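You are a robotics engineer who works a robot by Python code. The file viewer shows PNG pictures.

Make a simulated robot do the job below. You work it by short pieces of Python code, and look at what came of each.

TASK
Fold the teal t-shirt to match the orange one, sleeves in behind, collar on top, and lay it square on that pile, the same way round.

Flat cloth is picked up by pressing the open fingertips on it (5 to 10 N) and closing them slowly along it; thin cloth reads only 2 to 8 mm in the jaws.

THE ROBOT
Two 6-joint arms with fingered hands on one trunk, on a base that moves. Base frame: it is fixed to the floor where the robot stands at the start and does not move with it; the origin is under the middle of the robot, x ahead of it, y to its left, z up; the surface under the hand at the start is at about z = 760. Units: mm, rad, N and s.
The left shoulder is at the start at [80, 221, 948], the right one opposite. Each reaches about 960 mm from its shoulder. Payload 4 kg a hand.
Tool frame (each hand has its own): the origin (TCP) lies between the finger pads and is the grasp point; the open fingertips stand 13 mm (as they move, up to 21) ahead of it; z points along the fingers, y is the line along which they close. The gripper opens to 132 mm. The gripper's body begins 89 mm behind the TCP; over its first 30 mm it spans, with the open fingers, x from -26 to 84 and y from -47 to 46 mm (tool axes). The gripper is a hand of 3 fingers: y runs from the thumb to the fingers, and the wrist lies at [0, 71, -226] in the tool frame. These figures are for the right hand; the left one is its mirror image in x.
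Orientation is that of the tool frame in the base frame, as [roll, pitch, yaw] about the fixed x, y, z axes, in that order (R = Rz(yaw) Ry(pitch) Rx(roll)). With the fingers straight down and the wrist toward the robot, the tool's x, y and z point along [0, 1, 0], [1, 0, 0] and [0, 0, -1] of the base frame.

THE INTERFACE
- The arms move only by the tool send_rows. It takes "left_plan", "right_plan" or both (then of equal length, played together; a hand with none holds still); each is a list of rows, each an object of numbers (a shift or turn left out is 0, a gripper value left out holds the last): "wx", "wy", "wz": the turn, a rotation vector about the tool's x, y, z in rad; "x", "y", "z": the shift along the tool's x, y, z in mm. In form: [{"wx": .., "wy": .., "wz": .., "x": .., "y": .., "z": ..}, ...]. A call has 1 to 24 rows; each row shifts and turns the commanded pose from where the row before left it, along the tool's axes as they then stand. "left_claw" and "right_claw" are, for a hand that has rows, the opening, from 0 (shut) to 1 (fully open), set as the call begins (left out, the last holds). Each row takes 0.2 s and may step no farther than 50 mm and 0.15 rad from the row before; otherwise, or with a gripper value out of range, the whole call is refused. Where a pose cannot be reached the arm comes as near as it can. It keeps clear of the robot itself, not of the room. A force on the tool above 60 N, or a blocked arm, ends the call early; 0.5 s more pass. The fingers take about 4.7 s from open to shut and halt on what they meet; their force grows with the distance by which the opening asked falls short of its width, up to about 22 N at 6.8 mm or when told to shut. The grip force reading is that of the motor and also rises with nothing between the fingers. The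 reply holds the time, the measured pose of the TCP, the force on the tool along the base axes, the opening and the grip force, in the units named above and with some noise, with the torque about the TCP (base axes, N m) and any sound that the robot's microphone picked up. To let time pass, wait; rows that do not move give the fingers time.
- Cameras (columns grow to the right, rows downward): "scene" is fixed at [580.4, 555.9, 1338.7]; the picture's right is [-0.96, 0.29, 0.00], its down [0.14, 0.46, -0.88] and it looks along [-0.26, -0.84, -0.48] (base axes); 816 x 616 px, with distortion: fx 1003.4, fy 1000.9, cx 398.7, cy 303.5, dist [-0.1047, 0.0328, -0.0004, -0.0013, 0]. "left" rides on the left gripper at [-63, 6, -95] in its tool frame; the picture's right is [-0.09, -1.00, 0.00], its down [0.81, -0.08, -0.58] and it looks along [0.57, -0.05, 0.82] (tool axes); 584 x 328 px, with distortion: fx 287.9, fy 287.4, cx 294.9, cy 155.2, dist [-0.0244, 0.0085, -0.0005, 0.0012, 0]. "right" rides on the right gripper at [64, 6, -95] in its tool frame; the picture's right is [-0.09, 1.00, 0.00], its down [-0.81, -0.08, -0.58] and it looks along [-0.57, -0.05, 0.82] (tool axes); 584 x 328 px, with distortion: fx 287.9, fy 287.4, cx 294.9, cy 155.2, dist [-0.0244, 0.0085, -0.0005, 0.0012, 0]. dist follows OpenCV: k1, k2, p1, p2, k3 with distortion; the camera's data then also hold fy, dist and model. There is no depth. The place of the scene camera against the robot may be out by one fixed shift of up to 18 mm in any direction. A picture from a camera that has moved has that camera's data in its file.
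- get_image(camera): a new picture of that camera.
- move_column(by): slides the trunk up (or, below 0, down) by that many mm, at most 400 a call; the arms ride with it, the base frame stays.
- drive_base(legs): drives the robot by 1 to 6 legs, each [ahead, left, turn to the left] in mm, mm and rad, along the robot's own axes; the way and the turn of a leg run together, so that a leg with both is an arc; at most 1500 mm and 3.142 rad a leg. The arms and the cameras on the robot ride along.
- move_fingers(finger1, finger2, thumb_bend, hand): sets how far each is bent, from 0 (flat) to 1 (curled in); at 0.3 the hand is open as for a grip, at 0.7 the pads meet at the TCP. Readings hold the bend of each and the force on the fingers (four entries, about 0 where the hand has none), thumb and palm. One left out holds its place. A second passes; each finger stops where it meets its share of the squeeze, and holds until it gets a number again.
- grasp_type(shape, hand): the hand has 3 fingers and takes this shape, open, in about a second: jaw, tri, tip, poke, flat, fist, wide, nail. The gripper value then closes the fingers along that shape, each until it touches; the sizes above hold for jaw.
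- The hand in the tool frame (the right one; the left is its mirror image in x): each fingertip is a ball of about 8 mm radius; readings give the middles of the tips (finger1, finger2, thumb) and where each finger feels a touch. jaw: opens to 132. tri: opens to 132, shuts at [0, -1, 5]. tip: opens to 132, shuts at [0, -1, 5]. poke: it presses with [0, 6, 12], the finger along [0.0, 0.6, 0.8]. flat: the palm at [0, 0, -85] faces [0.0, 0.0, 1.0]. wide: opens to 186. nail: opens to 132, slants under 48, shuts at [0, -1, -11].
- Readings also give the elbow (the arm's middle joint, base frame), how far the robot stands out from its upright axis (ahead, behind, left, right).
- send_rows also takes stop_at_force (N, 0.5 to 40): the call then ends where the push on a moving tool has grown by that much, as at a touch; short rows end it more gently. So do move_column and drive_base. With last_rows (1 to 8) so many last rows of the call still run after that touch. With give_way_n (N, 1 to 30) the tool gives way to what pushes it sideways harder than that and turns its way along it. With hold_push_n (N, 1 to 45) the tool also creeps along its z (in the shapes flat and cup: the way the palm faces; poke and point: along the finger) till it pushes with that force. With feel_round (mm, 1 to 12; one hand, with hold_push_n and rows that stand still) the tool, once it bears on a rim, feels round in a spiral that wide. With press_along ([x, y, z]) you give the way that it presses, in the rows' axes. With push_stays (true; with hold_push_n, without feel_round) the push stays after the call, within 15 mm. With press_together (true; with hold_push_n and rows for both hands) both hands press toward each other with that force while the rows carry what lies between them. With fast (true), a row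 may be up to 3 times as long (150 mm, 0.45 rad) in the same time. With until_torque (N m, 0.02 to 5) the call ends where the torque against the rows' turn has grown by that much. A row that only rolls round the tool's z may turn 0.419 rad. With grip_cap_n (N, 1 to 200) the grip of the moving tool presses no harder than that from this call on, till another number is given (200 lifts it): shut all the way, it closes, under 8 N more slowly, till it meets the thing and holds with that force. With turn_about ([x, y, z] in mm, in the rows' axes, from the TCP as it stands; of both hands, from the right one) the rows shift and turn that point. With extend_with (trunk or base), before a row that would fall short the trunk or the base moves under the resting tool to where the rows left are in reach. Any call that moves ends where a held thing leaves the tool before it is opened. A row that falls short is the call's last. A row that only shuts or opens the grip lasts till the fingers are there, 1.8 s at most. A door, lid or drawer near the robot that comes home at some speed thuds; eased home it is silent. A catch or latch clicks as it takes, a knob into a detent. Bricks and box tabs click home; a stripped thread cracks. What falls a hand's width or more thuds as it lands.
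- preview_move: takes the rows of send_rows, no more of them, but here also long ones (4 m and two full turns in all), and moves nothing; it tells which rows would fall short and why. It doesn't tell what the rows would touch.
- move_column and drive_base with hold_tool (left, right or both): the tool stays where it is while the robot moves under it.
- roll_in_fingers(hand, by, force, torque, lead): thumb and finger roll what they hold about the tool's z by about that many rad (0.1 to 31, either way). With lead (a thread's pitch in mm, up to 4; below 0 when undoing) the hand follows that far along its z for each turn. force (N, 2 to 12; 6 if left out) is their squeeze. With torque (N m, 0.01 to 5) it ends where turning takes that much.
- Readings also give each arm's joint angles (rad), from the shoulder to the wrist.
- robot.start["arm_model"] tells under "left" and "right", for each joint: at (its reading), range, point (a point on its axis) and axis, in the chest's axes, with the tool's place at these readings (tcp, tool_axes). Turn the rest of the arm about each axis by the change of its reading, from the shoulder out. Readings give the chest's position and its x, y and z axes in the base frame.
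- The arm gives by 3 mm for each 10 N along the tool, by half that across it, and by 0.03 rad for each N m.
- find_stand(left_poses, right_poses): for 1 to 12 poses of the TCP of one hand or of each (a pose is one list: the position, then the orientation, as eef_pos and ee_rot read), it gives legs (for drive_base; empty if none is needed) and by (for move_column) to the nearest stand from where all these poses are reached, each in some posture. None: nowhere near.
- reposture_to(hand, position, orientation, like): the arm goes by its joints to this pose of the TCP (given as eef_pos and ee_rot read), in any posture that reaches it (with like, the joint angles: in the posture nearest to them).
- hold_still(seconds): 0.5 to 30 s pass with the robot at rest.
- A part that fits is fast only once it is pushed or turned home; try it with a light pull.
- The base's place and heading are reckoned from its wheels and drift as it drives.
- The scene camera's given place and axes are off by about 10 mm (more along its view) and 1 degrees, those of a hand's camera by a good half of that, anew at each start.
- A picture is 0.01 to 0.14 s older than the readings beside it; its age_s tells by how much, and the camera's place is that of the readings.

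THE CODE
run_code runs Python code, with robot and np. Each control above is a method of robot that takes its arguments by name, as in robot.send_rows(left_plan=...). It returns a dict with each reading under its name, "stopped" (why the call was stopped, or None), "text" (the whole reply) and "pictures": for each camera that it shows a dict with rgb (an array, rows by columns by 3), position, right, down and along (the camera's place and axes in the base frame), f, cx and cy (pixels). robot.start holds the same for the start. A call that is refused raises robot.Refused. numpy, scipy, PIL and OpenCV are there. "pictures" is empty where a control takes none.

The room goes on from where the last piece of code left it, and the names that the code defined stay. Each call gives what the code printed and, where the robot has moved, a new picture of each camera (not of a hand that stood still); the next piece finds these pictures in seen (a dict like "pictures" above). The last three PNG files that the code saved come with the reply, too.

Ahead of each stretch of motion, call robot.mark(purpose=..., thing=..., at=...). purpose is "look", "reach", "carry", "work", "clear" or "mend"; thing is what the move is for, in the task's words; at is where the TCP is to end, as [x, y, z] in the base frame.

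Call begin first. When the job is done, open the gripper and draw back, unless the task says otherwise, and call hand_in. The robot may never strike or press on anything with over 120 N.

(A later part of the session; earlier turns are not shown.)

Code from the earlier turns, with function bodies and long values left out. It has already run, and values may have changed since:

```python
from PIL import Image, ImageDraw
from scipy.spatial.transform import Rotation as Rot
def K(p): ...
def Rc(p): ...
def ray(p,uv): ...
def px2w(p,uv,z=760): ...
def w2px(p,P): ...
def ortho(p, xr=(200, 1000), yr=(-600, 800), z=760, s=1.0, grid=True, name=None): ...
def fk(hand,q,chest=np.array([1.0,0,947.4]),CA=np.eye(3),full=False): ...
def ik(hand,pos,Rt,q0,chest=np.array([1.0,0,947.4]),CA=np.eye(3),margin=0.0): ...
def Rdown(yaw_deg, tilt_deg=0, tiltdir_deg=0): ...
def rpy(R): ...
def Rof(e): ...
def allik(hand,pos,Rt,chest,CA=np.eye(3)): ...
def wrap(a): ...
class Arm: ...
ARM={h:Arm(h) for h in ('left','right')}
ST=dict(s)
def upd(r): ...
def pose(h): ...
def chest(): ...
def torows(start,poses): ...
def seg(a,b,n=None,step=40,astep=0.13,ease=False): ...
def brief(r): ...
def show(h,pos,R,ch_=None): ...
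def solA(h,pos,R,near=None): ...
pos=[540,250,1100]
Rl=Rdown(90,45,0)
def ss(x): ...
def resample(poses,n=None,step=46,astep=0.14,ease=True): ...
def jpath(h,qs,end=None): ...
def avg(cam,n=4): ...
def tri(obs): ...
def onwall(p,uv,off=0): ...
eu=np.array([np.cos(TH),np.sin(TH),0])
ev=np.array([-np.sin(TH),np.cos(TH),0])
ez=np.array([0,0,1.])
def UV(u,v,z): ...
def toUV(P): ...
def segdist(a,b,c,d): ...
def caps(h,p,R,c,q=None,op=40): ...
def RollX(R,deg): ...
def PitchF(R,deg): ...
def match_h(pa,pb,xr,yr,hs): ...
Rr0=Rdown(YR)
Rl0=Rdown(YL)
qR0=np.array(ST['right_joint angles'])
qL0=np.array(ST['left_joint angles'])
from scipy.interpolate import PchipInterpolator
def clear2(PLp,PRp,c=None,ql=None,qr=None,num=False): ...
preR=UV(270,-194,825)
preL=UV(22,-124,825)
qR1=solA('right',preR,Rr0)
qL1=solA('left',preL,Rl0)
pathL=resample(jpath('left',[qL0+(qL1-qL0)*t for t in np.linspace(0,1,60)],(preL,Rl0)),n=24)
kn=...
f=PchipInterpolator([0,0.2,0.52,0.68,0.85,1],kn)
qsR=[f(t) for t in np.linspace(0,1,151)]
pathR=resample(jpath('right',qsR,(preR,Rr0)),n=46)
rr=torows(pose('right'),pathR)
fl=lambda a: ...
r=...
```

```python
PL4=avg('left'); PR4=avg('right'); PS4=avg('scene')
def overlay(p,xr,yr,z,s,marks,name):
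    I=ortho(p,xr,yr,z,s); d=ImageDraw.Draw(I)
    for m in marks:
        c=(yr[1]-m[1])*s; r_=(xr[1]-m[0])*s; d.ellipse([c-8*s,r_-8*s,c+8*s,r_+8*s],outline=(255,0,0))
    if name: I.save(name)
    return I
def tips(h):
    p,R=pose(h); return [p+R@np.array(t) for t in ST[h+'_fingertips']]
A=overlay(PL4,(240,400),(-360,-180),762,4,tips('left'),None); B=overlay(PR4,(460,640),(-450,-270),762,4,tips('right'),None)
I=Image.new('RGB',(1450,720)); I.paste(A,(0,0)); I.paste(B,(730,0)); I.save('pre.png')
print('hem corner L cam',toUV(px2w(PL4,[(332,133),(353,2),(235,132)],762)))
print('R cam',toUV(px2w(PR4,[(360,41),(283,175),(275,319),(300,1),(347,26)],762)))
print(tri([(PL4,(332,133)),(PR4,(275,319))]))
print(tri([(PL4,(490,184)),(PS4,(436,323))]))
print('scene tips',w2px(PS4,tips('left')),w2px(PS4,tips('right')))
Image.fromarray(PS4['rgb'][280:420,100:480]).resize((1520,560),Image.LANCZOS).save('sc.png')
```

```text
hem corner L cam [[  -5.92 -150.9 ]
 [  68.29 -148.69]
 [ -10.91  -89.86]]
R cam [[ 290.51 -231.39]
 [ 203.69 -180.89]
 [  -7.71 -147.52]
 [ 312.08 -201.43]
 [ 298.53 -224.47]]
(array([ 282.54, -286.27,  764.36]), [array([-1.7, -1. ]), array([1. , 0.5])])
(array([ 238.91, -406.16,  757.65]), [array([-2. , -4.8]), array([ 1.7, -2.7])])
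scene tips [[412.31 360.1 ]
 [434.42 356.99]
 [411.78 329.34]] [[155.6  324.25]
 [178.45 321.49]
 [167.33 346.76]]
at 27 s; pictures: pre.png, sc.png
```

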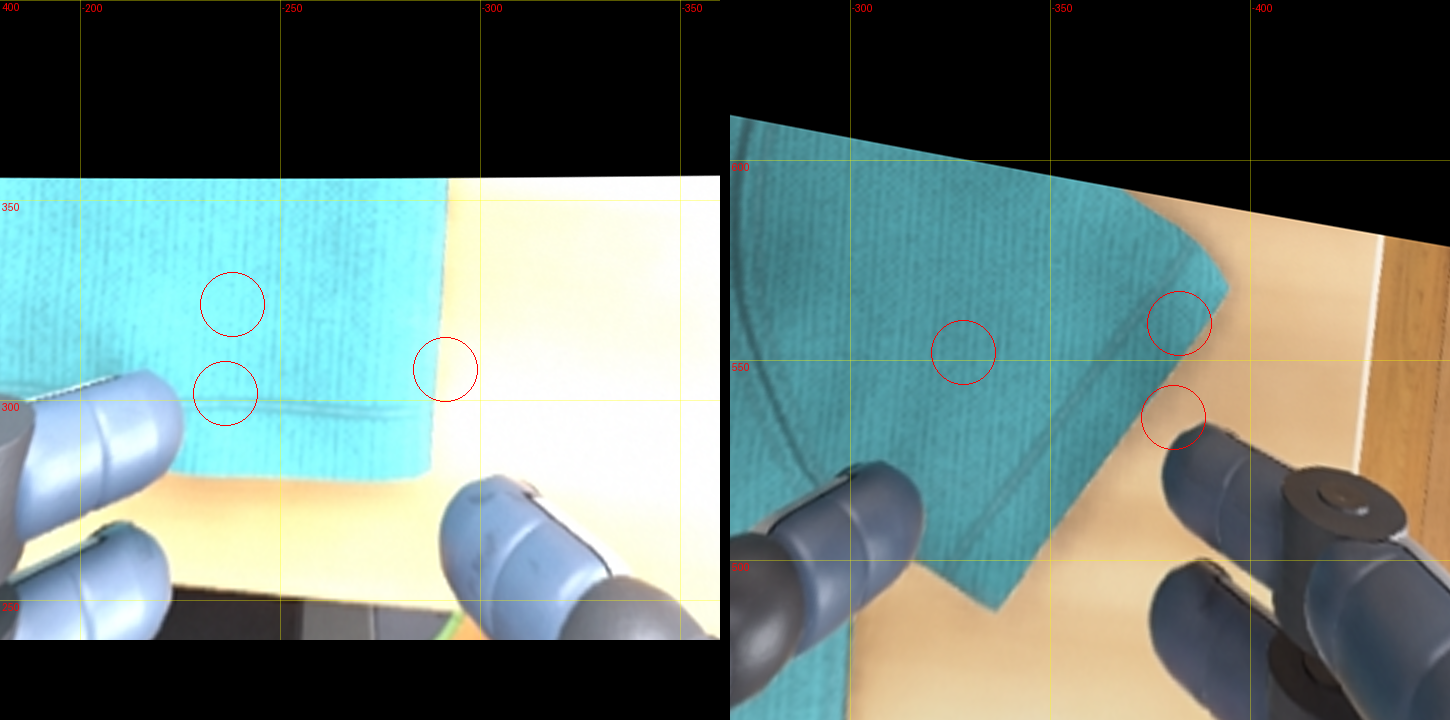

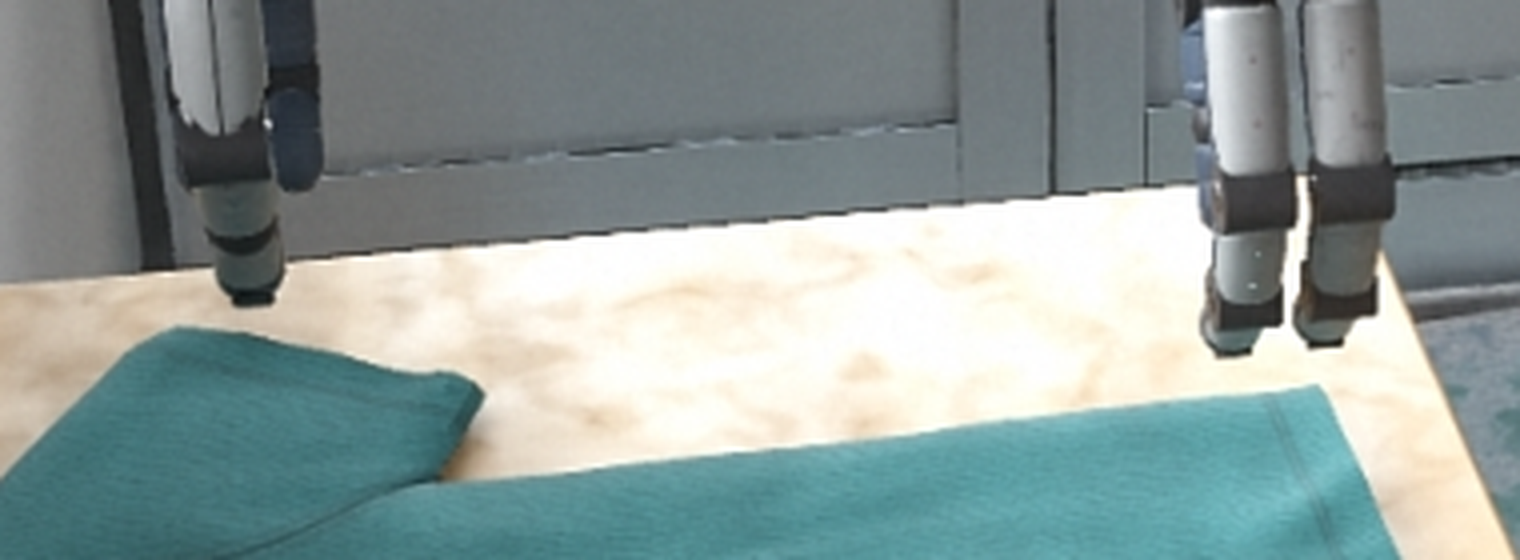

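```python
def run(L=None,R_=None,start=None,**kw):
    a={}
    if L is not None: a['left_plan']=torows(pose('left') if start is None or start[0] is None else start[0],L)
    if R_ is not None: a['right_plan']=torows(pose('right') if start is None or start[1] is None else start[1],R_)
    return brief(robot.send_rows(**a,**kw))
Z=lambda n:[dict(x=0.0) for _ in range(n)]
def Level(R,deg=2.4): return R@Rot.from_rotvec([np.radians(-deg),0,0]).as_matrix()   # lowers the thumb
t_=Level(Rl0); print((t_@[0,-27,3.7])[2],(t_@[0,27,6])[2])
gL=(UV(17,-118,783),Level(Rl0,3.0)); gR=(UV(273,-189,783),Level(Rr0,2.0))
print(clear2(gL,gR))
robot.mark(purpose='reach',thing='teal t-shirt, right sleeve and hem corner',at=fl(UV(273,-189,775)))
r=run(seg(pose('left'),gL,n=4,ease=True),seg(pose('right'),gR,n=4,ease=True))
r=brief(robot.send_rows(left_plan=Z(8),right_plan=Z(8),hold_push_n=6))
for h in ('left','right'): print(np.round(tips(h),1),r[h+'_finger forces'])
```

```text
-4.827397122054166 -4.864094329904761
gap 39 ball/elb mL 0.64 mR 0.33 wall 279 32
t 28.2 stopped None
left pos [306.3, -257.3, 783.0] rot [3.088, 0.0, 3.053] F [-7.6, -5.5, 1.3] open 36.6 grip 0.1 q [-0.824, -0.108, 0.0, 1.915, 0.473, -1.363, 2.311]
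right pos [554.8, -350.2, 783.1] rot [3.108, -0.003, -0.094] F [0.6, -0.3, 1.6] open 36.3 grip 0.2 q [0.045, 0.232, 0.0, 1.513, 0.667, -1.674, 1.714]
["left joints allow a turn about the tool's z of: [1.047, -0.524]", "right joints allow a turn about the tool's z of: [1.222, -0.524]"]
t 30.0 stopped None
left pos [306.1, -256.8, 776.9] rot [3.089, 0.0, 3.053] F [-7.2, -5.4, 2.2] open 36.6 grip 0.0 q [-0.824, -0.112, 0.0, 1.901, 0.475, -1.347, 2.3]
right pos [555.2, -350.3, 777.6] rot [3.112, -0.005, -0.094] F [0.2, 1.0, 4.1] open 36.3 grip 0.1 q [0.047, 0.232, 0.0, 1.496, 0.67, -1.66, 1.702]
["left joints allow a turn about the tool's z of: [1.047, -0.524]", "right joints allow a turn about the tool's z of: [1.222, -0.524]"]
[[ 319.4 -230.6  772.1]
 [ 297.1 -228.8  772.8]
 [ 303.  -284.   771.7]] [0.0, 0.1, 0.0, 0.0, 0.0, 0.0]
[[ 564.3 -377.1  772.2]
 [ 540.7 -375.3  772.3]
 [ 557.5 -323.1  773.2]] [0.0, 0.1, 0.1, 0.0, 0.1, 0.1]
at 30 s; pictures: scene, right, left
```

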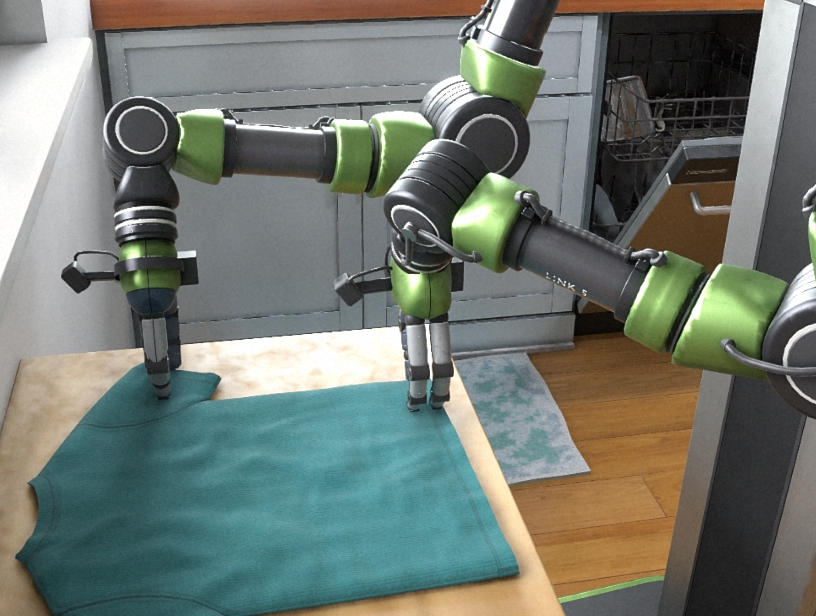

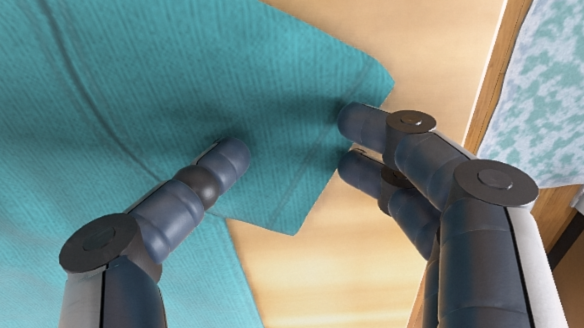

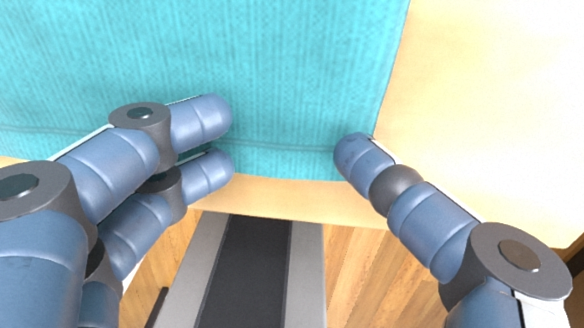

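```python
r=brief(robot.send_rows(left_plan=Z(8),right_plan=Z(8),hold_push_n=7))
for h in ('left','right'): print(np.round(tips(h),1),r[h+'_finger forces'],r[h+'_moment'])
```

```text
t 32.0 stopped None
left pos [306.2, -256.7, 776.7] rot [3.094, 0.002, 3.052] F [-7.1, -4.7, 6.8] open 36.1 grip 0.0 q [-0.82, -0.113, 0.0, 1.899, 0.482, -1.344, 2.297]
right pos [555.3, -350.3, 777.4] rot [3.115, -0.007, -0.092] F [-0.3, 0.3, 6.6] open 36.1 grip 0.0 q [0.049, 0.232, 0.0, 1.492, 0.674, -1.658, 1.698]
["left joints allow a turn about the tool's z of: [1.047, -0.524]", "right joints allow a turn about the tool's z of: [1.222, -0.524]"]
[[ 319.5 -230.5  771.8]
 [ 297.3 -228.8  772.5]
 [ 303.1 -283.9  771.6]] [0.0, 0.0, 0.0, 0.0, 0.0, 0.0] [0.56, -1.07, -0.01]
[[ 564.5 -377.1  772. ]
 [ 540.9 -375.3  772. ]
 [ 557.5 -323.1  773.1]] [0.0, 0.0, 0.0, 0.0, 0.1, 0.1] [0.14, -0.04, 0.02]
at 32 s; pictures: scene
```

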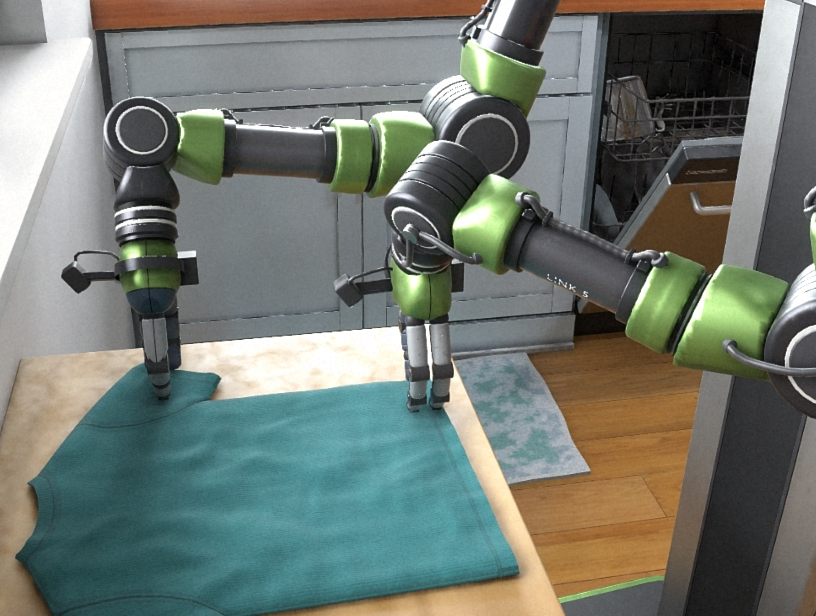

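```python
def slide(h,d,n,extra):
    p,R=pose(h); return [(p+d*min(1,(i+1)/n),R) for i in range(n+extra)]
robot.mark(purpose='work',thing='teal t-shirt, pinch right sleeve and hem corner',at=fl(pose('right')[0]+ev*16))
r=run(slide('left',ev*16,7,4),slide('right',ev*16,7,4),left_claw=0,right_claw=0,hold_push_n=7)
for h in ('left','right'): print(np.round(tips(h),1),r[h+'_finger forces'],r[h+'_moment'])
def snap(name='snap.png',crop=(0,250,600,616),k=2):
    a=avg('scene',2); l=avg('left',2); rr_=avg('right',2)
    S=Image.fromarray(a['rgb']).crop(crop); S=S.resize((int(S.width*k),int(S.height*k)),Image.LANCZOS)
    I=Image.new('RGB',(max(S.width,1752),S.height+492)); I.paste(S,(0,0))
    I.paste(Image.fromarray(l['rgb']).resize((876,492),Image.LANCZOS),(0,S.height)); I.paste(Image.fromarray(rr_['rgb']).resize((876,492),Image.LANCZOS),(876,S.height))
    I.save(name); return a,l,rr_
_=snap(k=2.5)
```

```text
t 34.5 stopped None
left pos [308.4, -240.5, 775.9] rot [3.091, 0.002, 3.053] F [-7.8, -6.2, 5.6] open 0.0 grip 22.0 q [-0.784, -0.14, 0.0, 1.923, 0.494, -1.36, 2.264]
right pos [557.0, -335.0, 777.1] rot [3.11, -0.005, -0.092] F [0.0, 0.5, 5.2] open 0.0 grip 22.1 q [0.014, 0.237, 0.0, 1.487, 0.665, -1.637, 1.724]
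["left joints allow a turn about the tool's z of: [1.047, -0.524]", "right joints allow a turn about the tool's z of: [1.222, -0.698]"]
[[ 320.9 -239.   770.6]
 [ 297.2 -234.5  771.2]
 [ 307.5 -250.1  771.2]] [0.0, 0.1, 0.0, 0.0, 0.1, 0.1] [0.74, -1.2, -0.04]
[[ 567.8 -340.8  772.4]
 [ 545.  -338.6  770.9]
 [ 557.3 -326.   772.7]] [0.0, 0.0, 0.0, 0.1, 0.1, 0.0] [-0.03, -0.01, 0.01]
at 35 s; pictures: scene, right, left, snap.png
```

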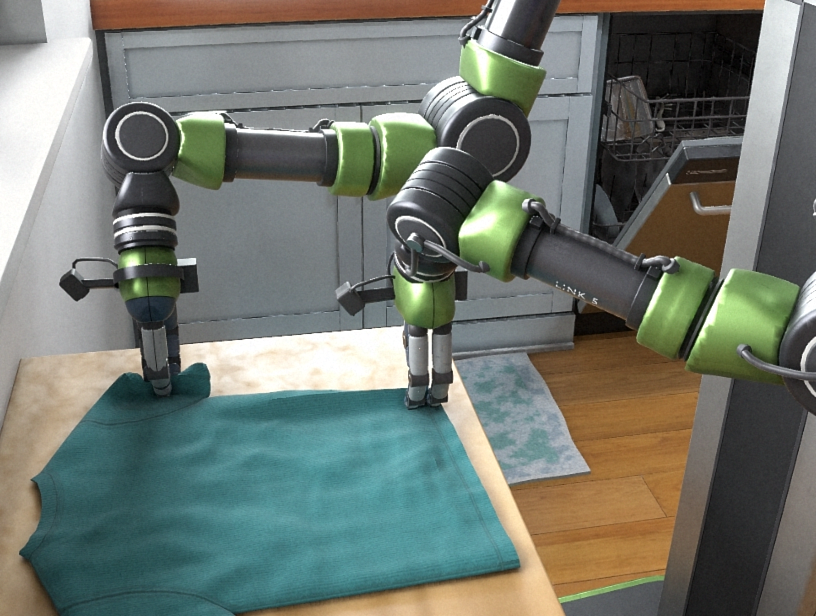

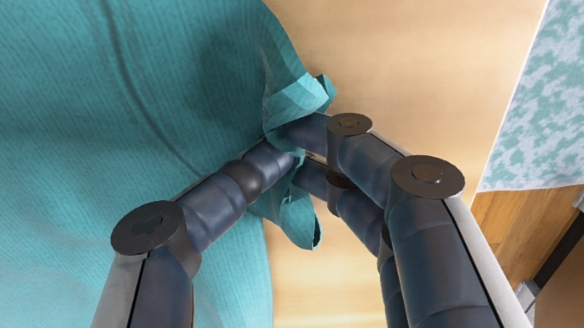

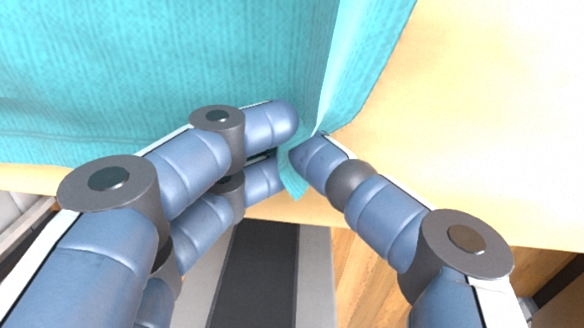

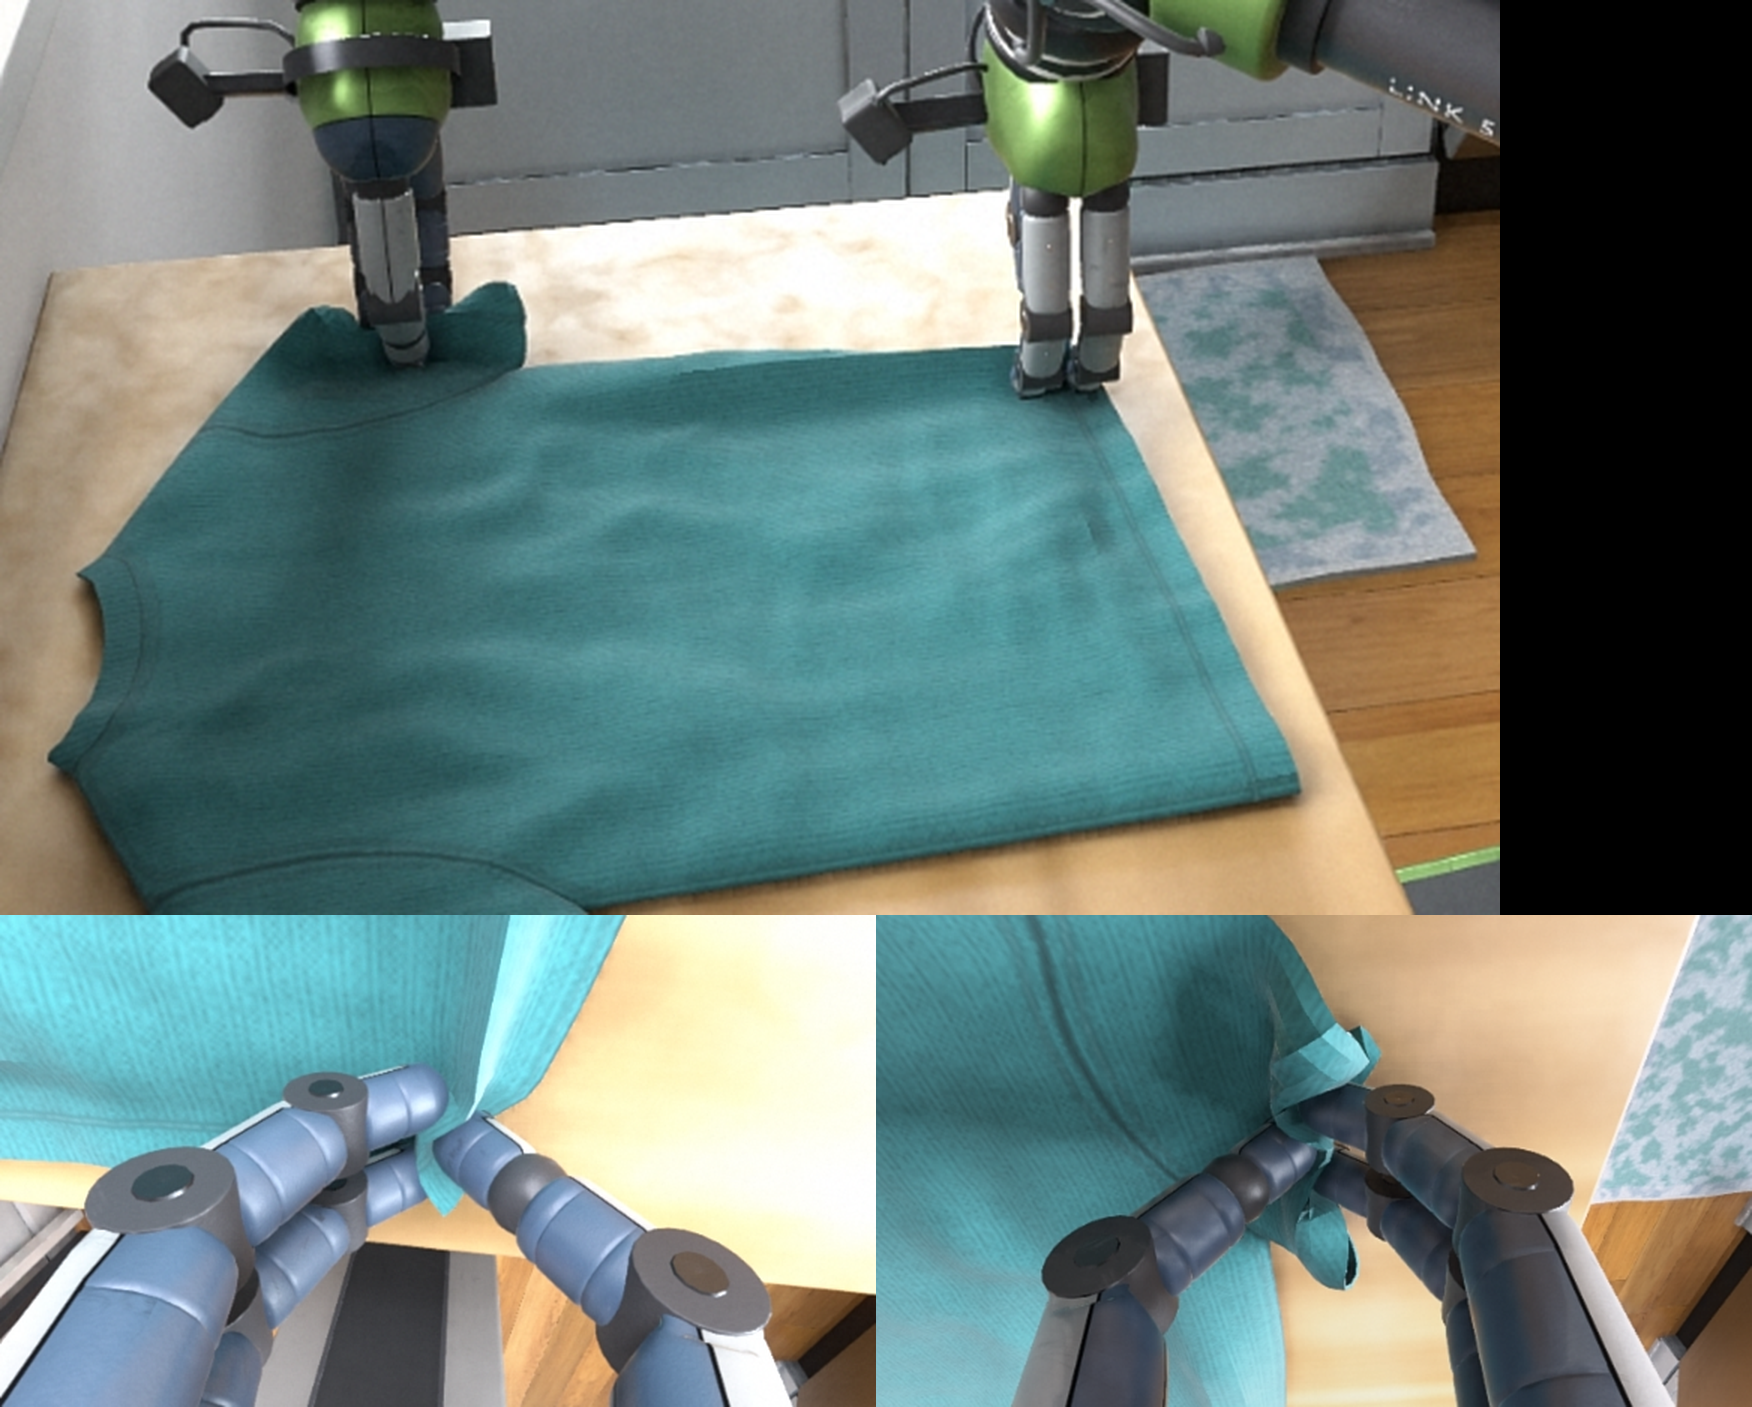

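```python
a5=_[0]
print(toUV(px2w(a5,[(520,567),(32,479),(20,553)],762)))
print(toUV(pose('left')[0]),toUV(pose('right')[0]))
pL0,RL0=pose('left'); pR0,RR0=pose('right')
uL,vL=toUV(pL0)[0]; uR,vR=toUV(pR0)[0]
def arcR(f):
    a=np.pi*f; c=0.5-0.5*np.cos(a)
    L=(UV(uL,vL+(-57-vL)*c,777+9*f+19*np.sin(a)),RollX(RL0,-35*ss(f)))
    R_=(UV(uR,vR+(-12-vR)*c,778+9*f+62*np.sin(a)),PitchF(RollX(RR0,-35*ss(f)),8*np.sin(a)))
    return L,R_
fs=np.linspace(0,1,21)[1:]
AR=[arcR(f) for f in fs]
for x in AR[::3]: print(clear2(*x))
robot.mark(purpose='work',thing='teal t-shirt, fold the right side in',at=fl(AR[-1][1][0]))
r=run([x[0] for x in AR[:12]],[x[1] for x in AR[:12]])
_=snap(k=2.5)
```

```text
[[ -4.02 143.58]
 [399.08 -53.99]
 [398.81  46.28]]
[[  17.66 -101.32]] [[ 273.8 -172.9]]
gap 48 ball/elb mL 0.63 mR 0.36 wall 279 30
gap 45 ball/elb mL 0.59 mR 0.36 wall 278 28
gap 40 ball/elb mL 0.55 mR 0.36 wall 278 34
gap 34 ball/elb mL 0.54 mR 0.37 wall 278 36
gap 30 ball/elb mL 0.56 mR 0.38 wall 279 34
gap 33 ball/elb mL 0.61 mR 0.41 wall 280 30
gap 43 ball/elb mL 0.60 mR 0.47 wall 282 39
t 37.6 stopped None
left pos [310.5, -211.2, 799.2] rot [-2.801, -0.005, 3.054] F [-7.9, -5.3, -0.6] open 0.0 grip 21.7 q [-0.461, -0.297, 0.0, 2.014, 0.972, -1.335, 1.895]
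right pos [566.5, -229.6, 840.3] rot [2.72, -0.139, -0.09] F [-0.3, 1.1, 0.3] open 0.0 grip 21.8 q [-0.4, 0.328, 0.0, 1.557, 0.178, -1.63, 2.075]
["left joints allow a turn about the tool's z of: [1.047, -0.873]", "right joints allow a turn about the tool's z of: [0.873, -0.698]"]
at 38 s; pictures: scene, right, left, snap.png
```

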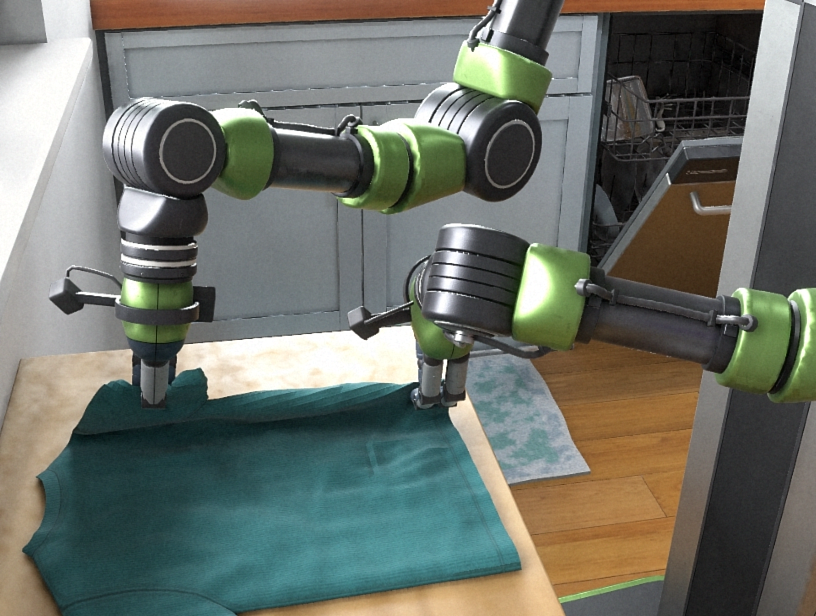

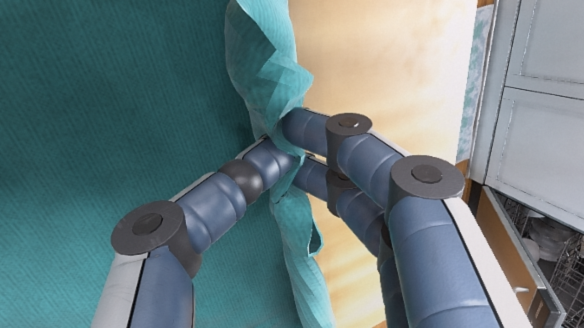

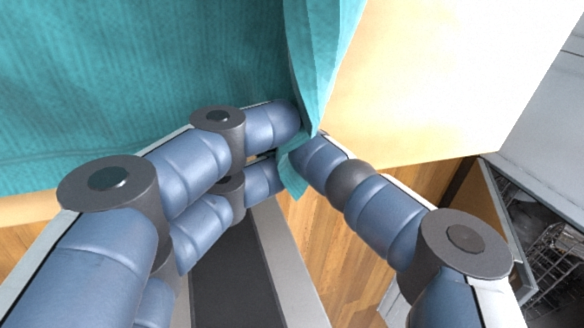

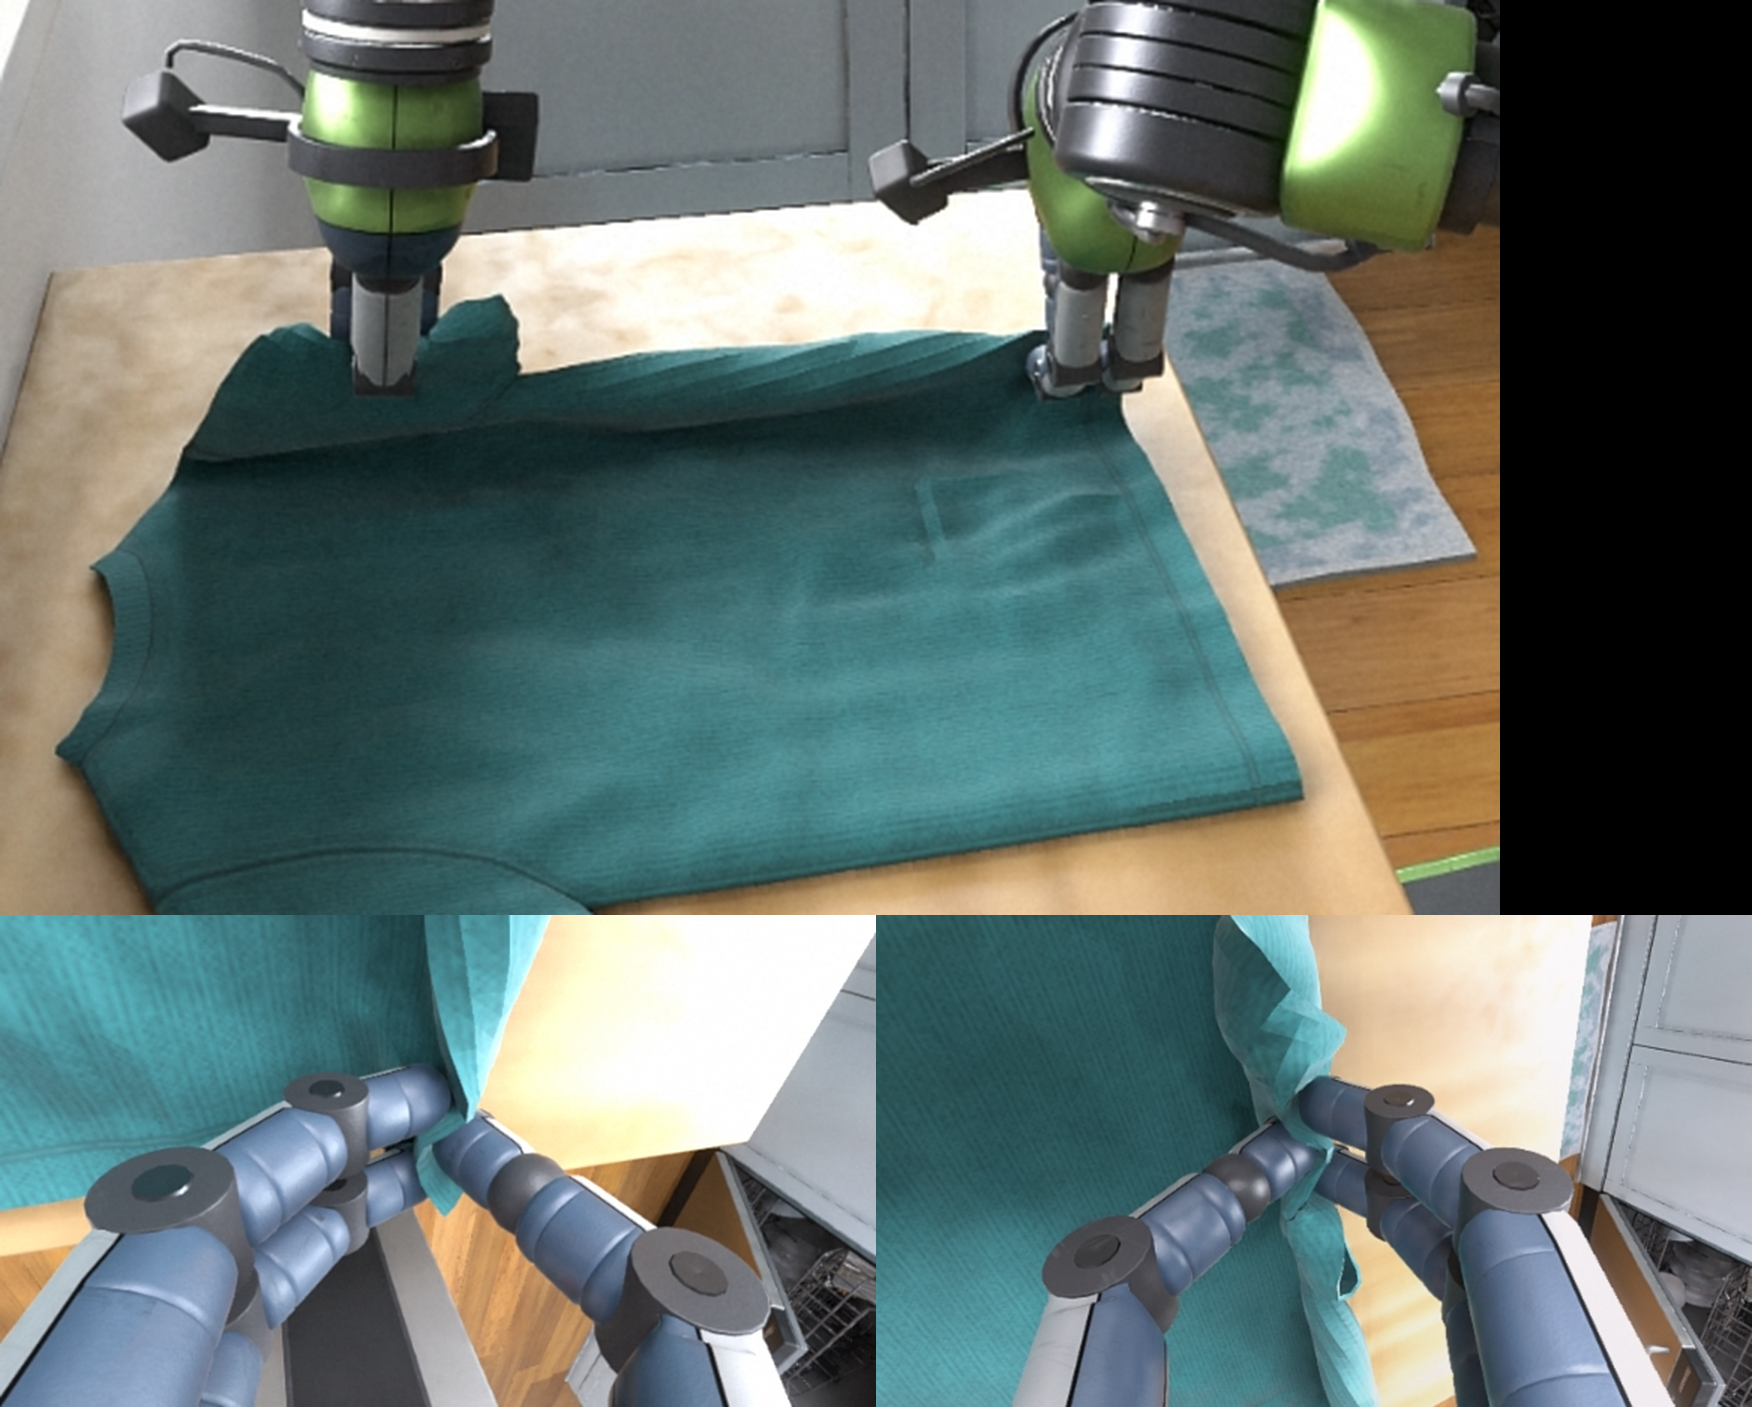

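```python
r=run([x[0] for x in AR[12:]],[x[1] for x in AR[12:]])
a6,l6,r6=snap(k=2.5)
ortho(a6,xr=(250,750),yr=(-360,60),z=766,s=2.4,name='o_scene.png')
```

```text
t 40.5 stopped None
left pos [312.5, -195.5, 785.8] rot [-2.58, 0.0, 3.047] F [-7.9, -4.6, -0.6] open 0.0 grip 21.7 q [-0.264, -0.328, 0.0, 1.895, 1.255, -1.408, 1.616]
right pos [571.5, -175.3, 786.8] rot [2.494, -0.007, -0.093] F [-0.9, 0.0, 0.6] open 0.0 grip 21.5 q [-0.536, 0.572, 0.0, 0.99, 0.037, -1.524, 2.199]
["left joints allow a turn about the tool's z of: [1.047, -1.047]", "right joints allow a turn about the tool's z of: [0.698, -0.698]"]
at 41 s; pictures: scene, right, left, snap.png, o_scene.png
```

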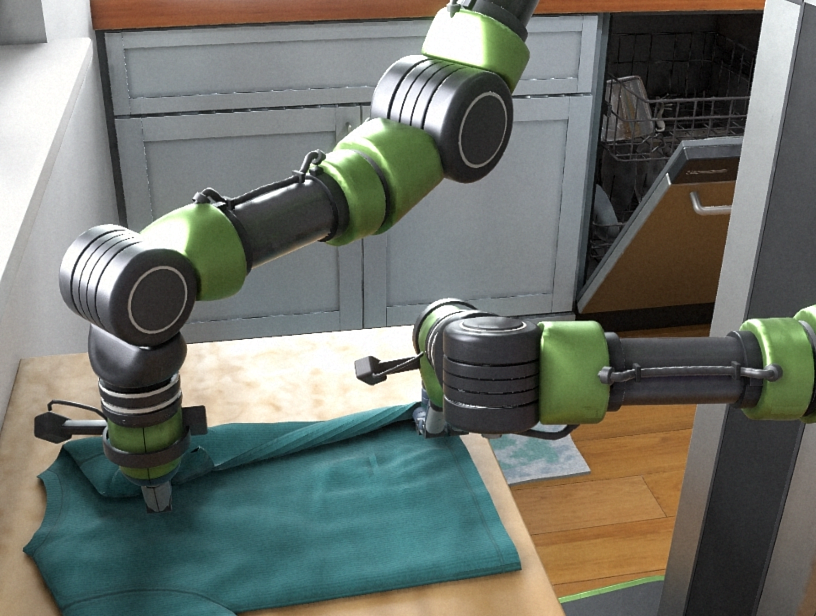

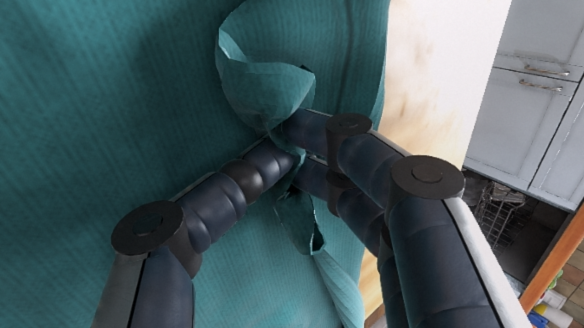

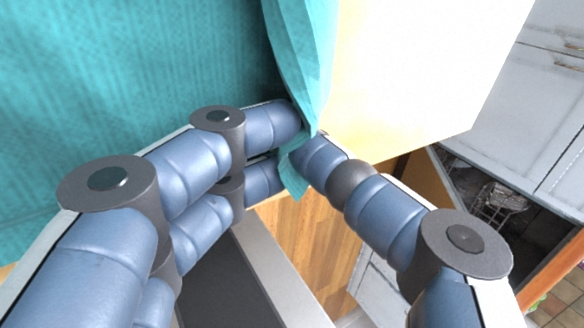

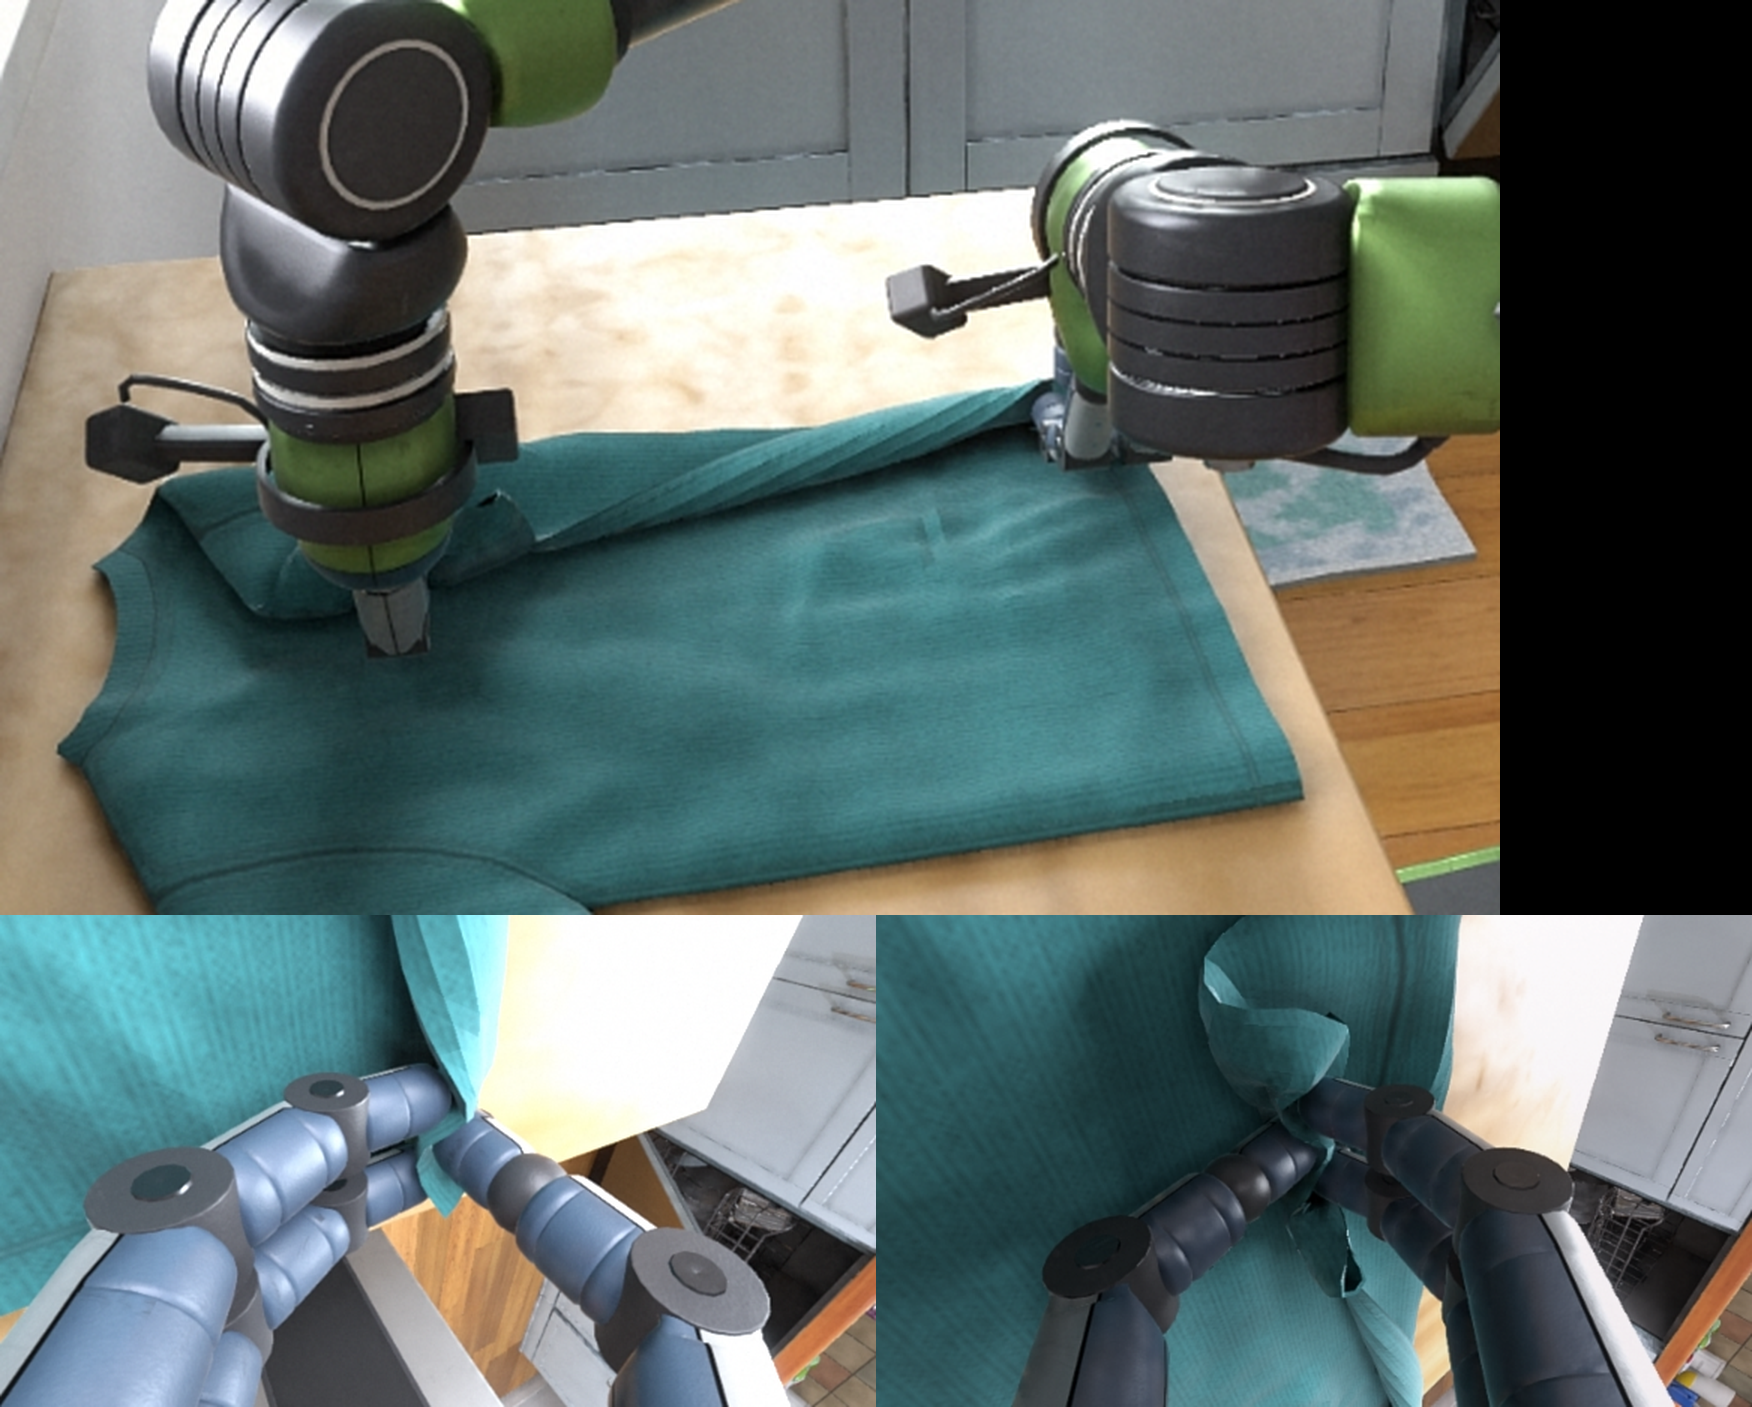

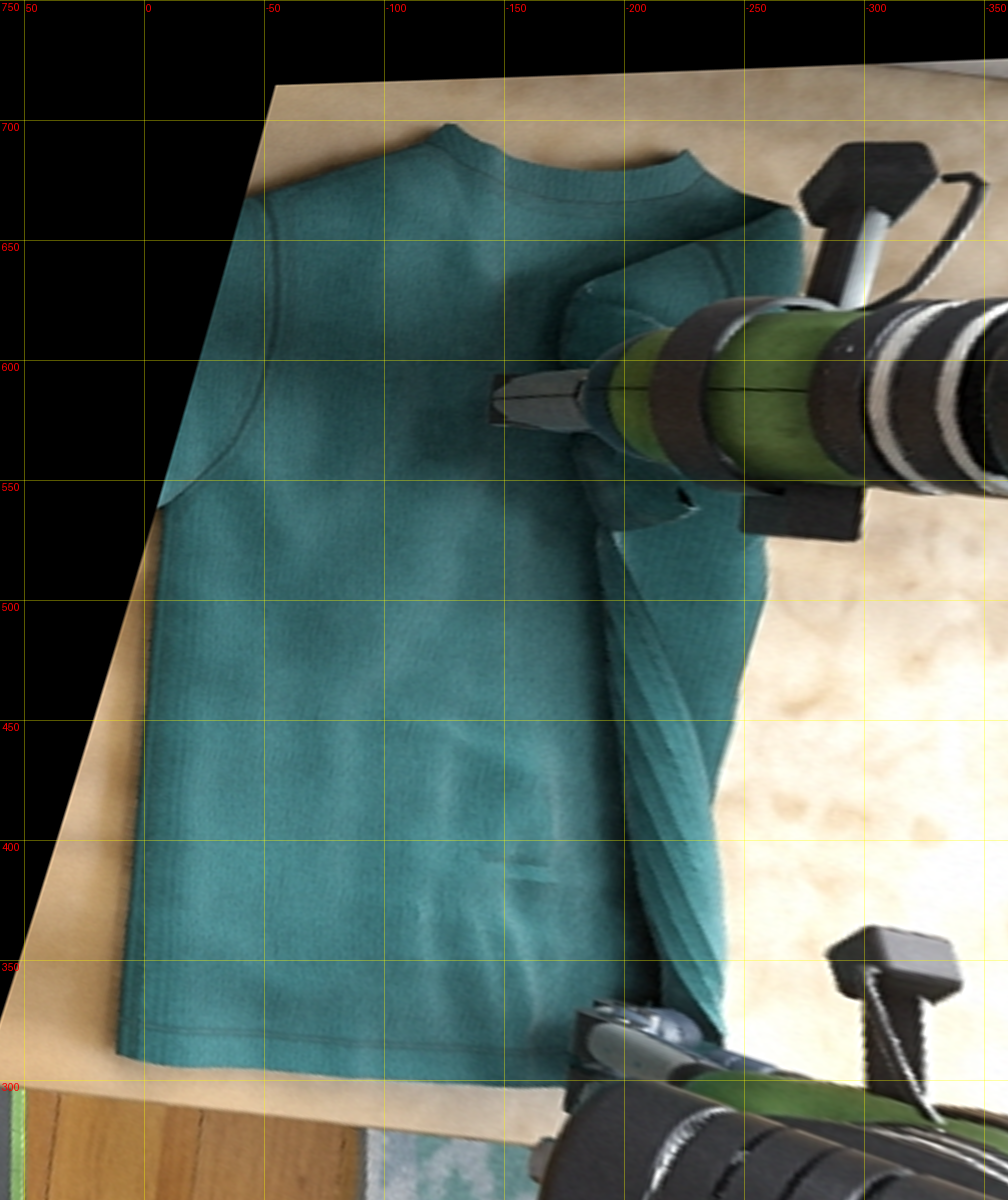

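```python
eL=(UV(uL,-35,784),RollX(RL0,-42)); eR=(UV(uR,-3,786),RollX(RR0,-37))
print(clear2(eL,eR))
r=run(seg(pose('left'),eL,n=4),seg(pose('right'),eR,n=4))
robot.mark(purpose='clear',thing='teal t-shirt, right side',at=fl(UV(uR,40,850)))
def letgo(h,d1,d2,R2,n0=3,n1=4,n2=4):
    p,R=pose(h); a=(p+d1*0.25,R); b=(p+d1,R)
    return seg((p,R),a,n=n0)+seg(a,b,n=n1)+seg(b,(p+d2,R2),n=n2)
L=letgo('left',ev*22+ez*26,ev*55+ez*75,RollX(RL0,-22)); R_=letgo('right',ev*22+ez*26,ev*35+ez*75-eu*10,RollX(RR0,-18))
print(clear2(L[-1],R_[-1]))
r=run(L,R_,left_claw=0.28,right_claw=0.28)
a7,l7,r7=snap(k=2.5)
```

```text
gap 72 ball/elb mL 0.48 mR 0.51 wall 285 48
t 41.8 stopped None
left pos [314.3, -174.9, 783.3] rot [-2.461, 0.001, 3.052] F [-8.2, -4.3, -1.4] open 0.0 grip 21.7 q [-0.117, -0.332, 0.0, 1.824, 1.381, -1.529, 1.496]
right pos [572.0, -166.1, 785.6] rot [2.468, 0.001, -0.09] F [-0.6, 0.5, 0.1] open 0.0 grip 22.1 q [-0.555, 0.614, 0.0, 0.906, 0.019, -1.506, 2.218]
["left joints allow a turn about the tool's z of: [0.873, -1.222]", "right joints allow a turn about the tool's z of: [0.698, -0.524]"]
gap 56 ball/elb mL 0.31 mR 0.36 wall 279 32
t 44.5 stopped None
left pos [319.3, -120.0, 858.9] rot [-2.806, 0.005, 3.058] F [-8.2, -5.1, -1.2] open 38.6 grip 0.1 q [-0.12, -0.332, 0.0, 2.218, 1.045, -1.698, 1.855]
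right pos [565.7, -129.5, 861.0] rot [2.794, -0.007, -0.09] F [0.1, 0.0, -0.4] open 38.2 grip 0.1 q [-0.511, 0.508, 0.0, 1.351, 0.284, -1.644, 2.224]
["left joints allow a turn about the tool's z of: [0.349, -1.047]", "right joints allow a turn about the tool's z of: [0.698, -0.698]"]
at 45 s; pictures: scene, right, left, snap.png
```

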